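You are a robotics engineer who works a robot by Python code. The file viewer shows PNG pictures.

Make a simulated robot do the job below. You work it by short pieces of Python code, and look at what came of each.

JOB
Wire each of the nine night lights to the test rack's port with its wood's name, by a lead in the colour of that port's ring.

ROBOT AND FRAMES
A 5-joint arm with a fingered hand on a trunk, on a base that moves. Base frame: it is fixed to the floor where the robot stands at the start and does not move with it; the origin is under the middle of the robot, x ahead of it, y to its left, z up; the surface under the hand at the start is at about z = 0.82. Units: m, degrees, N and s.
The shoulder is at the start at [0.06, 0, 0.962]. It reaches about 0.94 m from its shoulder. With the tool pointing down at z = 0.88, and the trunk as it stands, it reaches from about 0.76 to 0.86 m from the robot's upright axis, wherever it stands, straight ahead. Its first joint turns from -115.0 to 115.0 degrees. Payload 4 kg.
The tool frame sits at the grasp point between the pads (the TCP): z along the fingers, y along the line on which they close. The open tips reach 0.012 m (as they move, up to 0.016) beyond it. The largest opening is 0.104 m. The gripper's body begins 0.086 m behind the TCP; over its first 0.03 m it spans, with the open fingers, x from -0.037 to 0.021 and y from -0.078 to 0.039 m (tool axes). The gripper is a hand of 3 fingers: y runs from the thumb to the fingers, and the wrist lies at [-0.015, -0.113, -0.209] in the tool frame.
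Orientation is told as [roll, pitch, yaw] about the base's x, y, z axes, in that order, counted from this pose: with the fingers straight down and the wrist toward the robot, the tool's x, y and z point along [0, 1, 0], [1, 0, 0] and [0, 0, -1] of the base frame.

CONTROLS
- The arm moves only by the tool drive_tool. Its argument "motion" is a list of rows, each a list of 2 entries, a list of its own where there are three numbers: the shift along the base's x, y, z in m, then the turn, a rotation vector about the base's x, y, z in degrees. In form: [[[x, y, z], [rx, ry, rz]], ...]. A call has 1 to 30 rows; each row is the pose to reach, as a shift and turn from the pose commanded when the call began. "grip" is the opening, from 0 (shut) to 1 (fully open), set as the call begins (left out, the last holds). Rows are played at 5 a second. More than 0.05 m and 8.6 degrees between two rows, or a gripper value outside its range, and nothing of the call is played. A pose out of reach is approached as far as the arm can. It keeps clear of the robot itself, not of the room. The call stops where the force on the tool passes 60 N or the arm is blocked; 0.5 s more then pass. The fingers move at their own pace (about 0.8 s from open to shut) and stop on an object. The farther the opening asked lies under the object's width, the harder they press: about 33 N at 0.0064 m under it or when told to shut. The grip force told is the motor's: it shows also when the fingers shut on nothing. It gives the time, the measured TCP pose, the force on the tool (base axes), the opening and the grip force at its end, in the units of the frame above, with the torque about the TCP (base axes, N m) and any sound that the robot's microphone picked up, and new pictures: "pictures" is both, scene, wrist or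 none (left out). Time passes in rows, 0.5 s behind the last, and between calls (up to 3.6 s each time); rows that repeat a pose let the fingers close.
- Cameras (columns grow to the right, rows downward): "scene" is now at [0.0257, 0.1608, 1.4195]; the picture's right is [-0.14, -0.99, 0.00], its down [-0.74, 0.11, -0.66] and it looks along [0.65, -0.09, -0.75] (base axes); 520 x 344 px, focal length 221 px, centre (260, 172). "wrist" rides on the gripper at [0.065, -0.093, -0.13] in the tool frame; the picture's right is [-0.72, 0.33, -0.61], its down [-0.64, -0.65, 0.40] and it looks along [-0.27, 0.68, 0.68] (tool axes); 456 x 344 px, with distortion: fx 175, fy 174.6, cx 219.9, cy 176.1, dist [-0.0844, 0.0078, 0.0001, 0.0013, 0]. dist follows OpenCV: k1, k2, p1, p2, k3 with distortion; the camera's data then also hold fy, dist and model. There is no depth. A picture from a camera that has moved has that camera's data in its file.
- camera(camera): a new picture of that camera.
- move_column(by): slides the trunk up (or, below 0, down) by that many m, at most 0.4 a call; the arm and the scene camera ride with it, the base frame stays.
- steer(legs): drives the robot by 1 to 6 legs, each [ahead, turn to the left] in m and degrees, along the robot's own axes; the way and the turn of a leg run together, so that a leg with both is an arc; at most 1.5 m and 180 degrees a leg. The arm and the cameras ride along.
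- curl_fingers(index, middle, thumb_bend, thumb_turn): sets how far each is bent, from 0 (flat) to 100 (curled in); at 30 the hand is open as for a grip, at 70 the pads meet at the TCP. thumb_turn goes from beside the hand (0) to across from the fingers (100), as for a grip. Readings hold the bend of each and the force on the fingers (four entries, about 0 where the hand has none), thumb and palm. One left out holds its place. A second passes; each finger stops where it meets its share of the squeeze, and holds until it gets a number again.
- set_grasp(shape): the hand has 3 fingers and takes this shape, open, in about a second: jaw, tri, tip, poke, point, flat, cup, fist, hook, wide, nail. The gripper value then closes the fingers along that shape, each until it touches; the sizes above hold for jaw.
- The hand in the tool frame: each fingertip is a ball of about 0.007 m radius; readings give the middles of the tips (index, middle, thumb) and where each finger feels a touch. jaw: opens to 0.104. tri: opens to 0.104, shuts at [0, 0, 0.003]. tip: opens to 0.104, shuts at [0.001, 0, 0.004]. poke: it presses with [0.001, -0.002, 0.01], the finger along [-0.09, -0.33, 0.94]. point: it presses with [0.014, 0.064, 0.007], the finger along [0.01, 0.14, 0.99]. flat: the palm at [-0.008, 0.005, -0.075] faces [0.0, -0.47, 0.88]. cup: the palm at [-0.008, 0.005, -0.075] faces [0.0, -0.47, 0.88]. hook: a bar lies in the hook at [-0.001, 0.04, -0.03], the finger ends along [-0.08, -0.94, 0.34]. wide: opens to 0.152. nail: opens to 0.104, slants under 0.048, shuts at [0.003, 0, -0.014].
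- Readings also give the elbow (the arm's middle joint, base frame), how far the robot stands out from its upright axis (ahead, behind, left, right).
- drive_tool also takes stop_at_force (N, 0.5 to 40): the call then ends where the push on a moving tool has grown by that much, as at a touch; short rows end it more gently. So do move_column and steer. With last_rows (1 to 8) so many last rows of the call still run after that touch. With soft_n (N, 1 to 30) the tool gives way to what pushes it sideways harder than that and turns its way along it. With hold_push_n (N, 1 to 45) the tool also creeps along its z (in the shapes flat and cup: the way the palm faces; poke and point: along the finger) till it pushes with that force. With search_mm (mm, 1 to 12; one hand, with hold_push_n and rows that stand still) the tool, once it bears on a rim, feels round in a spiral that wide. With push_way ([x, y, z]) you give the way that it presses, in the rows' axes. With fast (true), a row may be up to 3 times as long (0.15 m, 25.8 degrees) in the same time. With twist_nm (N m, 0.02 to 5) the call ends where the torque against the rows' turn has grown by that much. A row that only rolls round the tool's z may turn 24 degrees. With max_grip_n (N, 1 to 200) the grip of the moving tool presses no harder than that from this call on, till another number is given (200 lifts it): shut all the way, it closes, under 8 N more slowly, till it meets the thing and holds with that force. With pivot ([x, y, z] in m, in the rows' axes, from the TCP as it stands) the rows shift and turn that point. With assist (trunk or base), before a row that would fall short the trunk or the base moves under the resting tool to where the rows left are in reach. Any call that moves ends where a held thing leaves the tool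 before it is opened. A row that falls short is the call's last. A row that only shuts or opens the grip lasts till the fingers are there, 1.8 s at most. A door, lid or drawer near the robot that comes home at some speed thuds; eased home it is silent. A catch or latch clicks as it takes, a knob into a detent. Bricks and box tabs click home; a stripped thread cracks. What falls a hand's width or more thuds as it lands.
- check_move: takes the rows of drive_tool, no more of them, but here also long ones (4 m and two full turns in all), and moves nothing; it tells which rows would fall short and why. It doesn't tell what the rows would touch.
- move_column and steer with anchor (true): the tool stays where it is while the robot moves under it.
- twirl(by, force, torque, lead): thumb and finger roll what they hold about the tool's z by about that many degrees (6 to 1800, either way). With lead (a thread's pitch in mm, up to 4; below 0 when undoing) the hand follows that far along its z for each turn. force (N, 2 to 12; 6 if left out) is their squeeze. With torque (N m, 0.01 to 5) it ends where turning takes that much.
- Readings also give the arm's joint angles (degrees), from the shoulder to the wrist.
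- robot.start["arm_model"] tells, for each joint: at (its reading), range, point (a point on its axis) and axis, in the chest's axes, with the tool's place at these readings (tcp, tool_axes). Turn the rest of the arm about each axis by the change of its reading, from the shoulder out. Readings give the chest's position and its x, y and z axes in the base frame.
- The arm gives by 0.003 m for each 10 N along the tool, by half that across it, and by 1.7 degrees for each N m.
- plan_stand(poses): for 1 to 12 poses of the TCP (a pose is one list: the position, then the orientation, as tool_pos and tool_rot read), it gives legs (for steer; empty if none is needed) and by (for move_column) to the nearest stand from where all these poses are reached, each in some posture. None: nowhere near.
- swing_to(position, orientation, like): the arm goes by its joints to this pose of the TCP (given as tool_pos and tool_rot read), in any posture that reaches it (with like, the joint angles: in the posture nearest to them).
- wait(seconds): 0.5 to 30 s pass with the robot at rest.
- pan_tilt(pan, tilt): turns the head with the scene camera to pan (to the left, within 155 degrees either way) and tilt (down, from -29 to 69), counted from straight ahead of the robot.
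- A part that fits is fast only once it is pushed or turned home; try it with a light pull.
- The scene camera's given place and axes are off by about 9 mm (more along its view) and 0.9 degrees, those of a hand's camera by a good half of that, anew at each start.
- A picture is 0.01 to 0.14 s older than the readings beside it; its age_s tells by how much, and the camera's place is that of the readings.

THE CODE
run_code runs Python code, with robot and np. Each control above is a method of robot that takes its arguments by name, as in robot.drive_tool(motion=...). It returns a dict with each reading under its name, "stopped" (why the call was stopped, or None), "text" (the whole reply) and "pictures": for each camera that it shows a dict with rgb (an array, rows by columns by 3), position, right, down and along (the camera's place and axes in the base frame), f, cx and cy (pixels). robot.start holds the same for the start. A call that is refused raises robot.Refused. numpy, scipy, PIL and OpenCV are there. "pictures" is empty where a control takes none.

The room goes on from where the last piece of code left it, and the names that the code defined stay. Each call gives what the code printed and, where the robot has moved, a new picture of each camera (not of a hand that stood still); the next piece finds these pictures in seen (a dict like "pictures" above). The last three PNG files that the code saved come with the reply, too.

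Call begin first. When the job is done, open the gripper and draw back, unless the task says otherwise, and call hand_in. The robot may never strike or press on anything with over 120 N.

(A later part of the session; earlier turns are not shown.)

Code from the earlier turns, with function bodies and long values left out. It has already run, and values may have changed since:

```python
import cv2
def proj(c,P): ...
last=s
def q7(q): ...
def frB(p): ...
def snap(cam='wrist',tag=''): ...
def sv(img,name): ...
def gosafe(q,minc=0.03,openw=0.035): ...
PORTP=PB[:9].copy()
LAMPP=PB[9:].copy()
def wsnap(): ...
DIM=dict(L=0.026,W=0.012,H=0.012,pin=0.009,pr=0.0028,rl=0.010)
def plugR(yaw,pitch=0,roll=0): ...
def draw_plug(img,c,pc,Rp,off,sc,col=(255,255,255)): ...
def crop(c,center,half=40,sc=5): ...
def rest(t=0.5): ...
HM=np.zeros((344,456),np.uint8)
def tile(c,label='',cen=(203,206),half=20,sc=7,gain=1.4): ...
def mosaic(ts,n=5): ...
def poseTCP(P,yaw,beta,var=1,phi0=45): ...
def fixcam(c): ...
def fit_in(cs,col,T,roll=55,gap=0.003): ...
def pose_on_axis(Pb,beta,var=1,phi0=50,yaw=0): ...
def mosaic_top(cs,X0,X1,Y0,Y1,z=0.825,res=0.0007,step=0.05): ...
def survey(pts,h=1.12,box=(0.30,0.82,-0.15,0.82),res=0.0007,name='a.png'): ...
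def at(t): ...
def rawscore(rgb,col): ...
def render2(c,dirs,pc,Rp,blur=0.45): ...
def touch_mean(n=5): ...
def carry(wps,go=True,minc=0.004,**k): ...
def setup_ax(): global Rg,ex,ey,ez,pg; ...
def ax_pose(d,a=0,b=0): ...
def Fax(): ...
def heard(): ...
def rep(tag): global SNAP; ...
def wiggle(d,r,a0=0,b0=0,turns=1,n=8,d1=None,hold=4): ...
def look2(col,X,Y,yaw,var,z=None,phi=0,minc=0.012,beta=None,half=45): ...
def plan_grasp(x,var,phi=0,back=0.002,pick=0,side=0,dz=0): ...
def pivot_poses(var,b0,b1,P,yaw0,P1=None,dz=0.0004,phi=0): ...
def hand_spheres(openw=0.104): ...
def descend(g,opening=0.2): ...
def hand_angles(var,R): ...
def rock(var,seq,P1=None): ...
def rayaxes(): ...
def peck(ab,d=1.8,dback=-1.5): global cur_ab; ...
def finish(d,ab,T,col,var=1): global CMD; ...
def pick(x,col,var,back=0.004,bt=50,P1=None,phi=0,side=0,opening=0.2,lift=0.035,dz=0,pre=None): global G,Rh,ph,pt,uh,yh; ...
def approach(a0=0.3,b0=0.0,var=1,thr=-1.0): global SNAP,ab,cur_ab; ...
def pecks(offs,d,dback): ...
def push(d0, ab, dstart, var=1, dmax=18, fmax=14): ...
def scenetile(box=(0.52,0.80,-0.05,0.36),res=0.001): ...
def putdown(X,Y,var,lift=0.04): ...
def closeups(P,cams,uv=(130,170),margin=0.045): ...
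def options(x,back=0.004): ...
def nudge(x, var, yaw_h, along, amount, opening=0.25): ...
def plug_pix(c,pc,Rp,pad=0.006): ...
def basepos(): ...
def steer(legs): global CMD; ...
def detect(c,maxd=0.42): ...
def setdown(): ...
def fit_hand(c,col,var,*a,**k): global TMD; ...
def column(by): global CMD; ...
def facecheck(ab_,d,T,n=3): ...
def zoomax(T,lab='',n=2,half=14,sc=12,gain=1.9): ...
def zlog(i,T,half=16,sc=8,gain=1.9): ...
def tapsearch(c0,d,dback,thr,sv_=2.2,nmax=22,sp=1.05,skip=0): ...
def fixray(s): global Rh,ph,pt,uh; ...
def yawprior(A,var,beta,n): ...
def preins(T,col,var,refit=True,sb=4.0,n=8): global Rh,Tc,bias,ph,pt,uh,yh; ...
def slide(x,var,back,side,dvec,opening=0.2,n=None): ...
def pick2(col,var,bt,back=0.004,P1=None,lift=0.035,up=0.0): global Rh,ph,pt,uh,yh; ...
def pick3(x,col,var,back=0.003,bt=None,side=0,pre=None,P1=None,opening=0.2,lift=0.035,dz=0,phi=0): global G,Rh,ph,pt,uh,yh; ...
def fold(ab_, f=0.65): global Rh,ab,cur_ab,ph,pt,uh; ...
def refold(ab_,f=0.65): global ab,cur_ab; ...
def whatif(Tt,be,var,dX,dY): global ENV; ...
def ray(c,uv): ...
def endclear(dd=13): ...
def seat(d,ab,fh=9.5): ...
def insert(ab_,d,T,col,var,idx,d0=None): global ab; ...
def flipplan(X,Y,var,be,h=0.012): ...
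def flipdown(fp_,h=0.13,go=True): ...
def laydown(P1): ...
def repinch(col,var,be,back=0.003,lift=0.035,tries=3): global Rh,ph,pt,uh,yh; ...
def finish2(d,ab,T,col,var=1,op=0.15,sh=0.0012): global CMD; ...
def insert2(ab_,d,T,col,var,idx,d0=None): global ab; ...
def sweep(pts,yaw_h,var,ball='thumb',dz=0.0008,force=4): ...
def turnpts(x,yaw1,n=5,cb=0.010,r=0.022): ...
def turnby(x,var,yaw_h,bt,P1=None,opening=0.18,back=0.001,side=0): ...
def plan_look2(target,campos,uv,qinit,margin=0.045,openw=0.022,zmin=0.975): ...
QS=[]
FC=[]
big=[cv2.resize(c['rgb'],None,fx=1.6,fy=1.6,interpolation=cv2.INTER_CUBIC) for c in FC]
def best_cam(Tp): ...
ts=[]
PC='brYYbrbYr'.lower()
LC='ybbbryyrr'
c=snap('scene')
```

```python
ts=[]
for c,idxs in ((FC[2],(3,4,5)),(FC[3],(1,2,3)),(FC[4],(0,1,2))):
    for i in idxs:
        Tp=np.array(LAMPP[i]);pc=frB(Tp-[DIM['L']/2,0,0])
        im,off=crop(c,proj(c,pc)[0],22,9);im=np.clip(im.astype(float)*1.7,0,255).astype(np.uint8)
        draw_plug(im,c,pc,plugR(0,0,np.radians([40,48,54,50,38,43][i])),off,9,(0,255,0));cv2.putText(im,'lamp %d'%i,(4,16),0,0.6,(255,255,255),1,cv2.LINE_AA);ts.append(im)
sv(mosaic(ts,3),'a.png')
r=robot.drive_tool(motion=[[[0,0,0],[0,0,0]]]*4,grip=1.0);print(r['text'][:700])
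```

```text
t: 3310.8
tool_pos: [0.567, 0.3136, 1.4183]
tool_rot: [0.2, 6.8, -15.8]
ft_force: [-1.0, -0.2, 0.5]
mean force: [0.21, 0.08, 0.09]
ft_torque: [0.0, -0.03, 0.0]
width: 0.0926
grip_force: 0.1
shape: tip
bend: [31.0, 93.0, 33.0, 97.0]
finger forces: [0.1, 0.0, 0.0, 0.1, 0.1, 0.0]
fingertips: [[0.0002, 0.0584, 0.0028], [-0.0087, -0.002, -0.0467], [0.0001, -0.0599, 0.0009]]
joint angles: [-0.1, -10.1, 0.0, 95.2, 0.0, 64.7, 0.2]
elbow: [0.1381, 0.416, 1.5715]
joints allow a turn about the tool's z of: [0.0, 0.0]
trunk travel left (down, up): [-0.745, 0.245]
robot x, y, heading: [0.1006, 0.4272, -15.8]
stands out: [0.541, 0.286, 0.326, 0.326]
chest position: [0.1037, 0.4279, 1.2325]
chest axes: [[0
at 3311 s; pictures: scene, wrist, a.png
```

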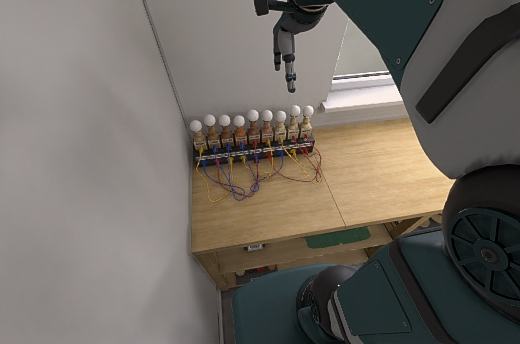

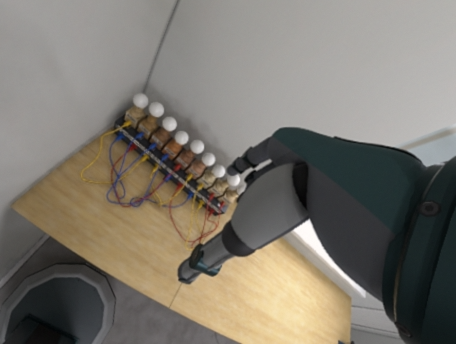

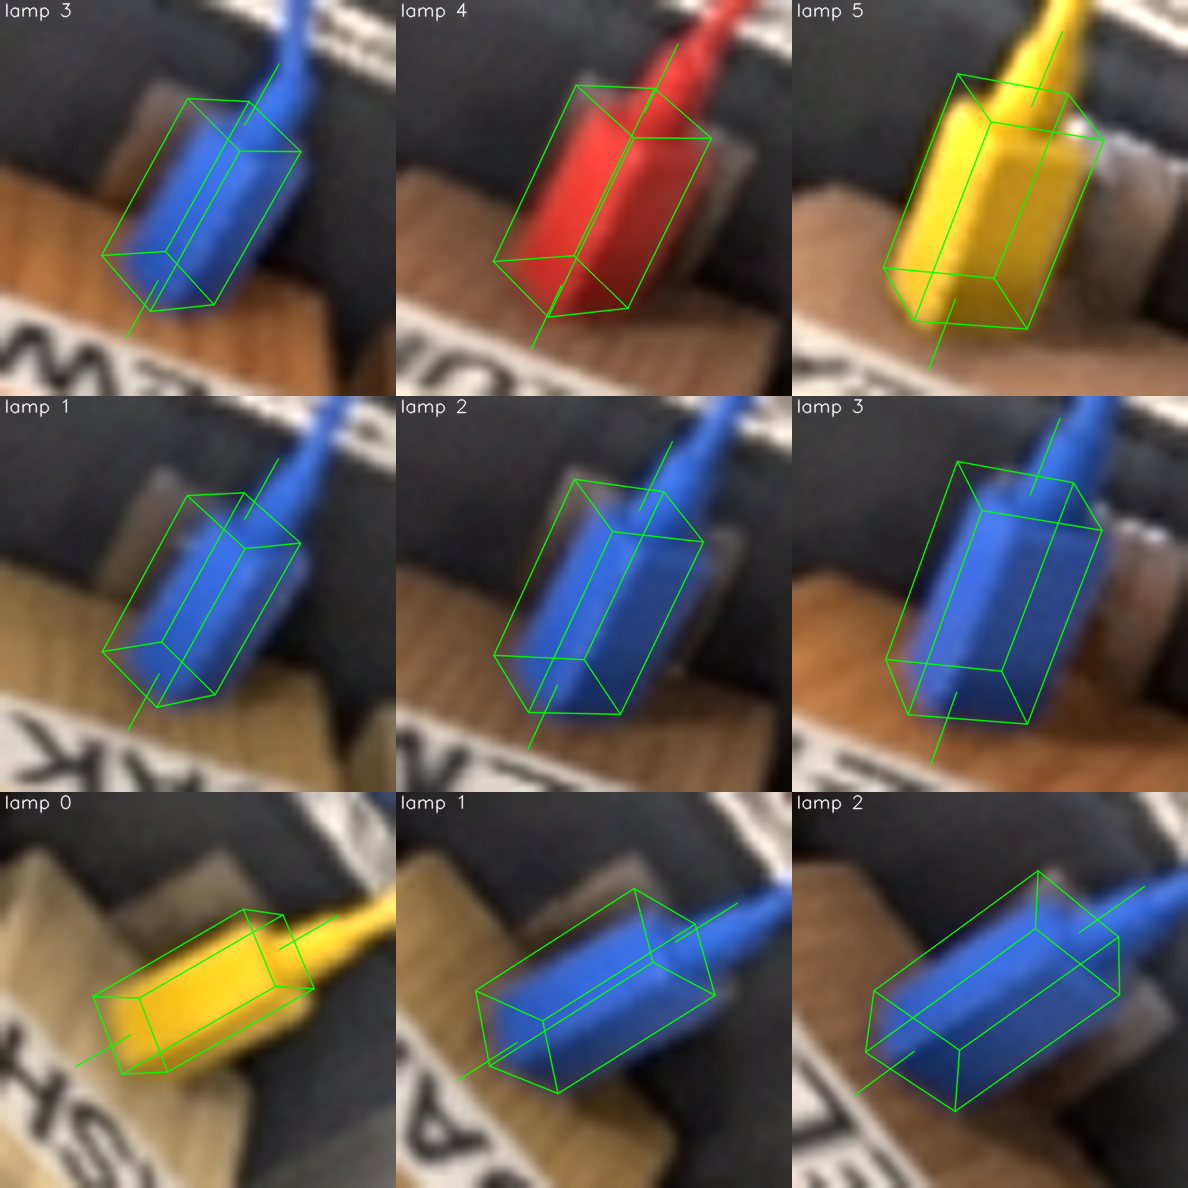

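Request:
hand_in()

```text
Handed in.
```

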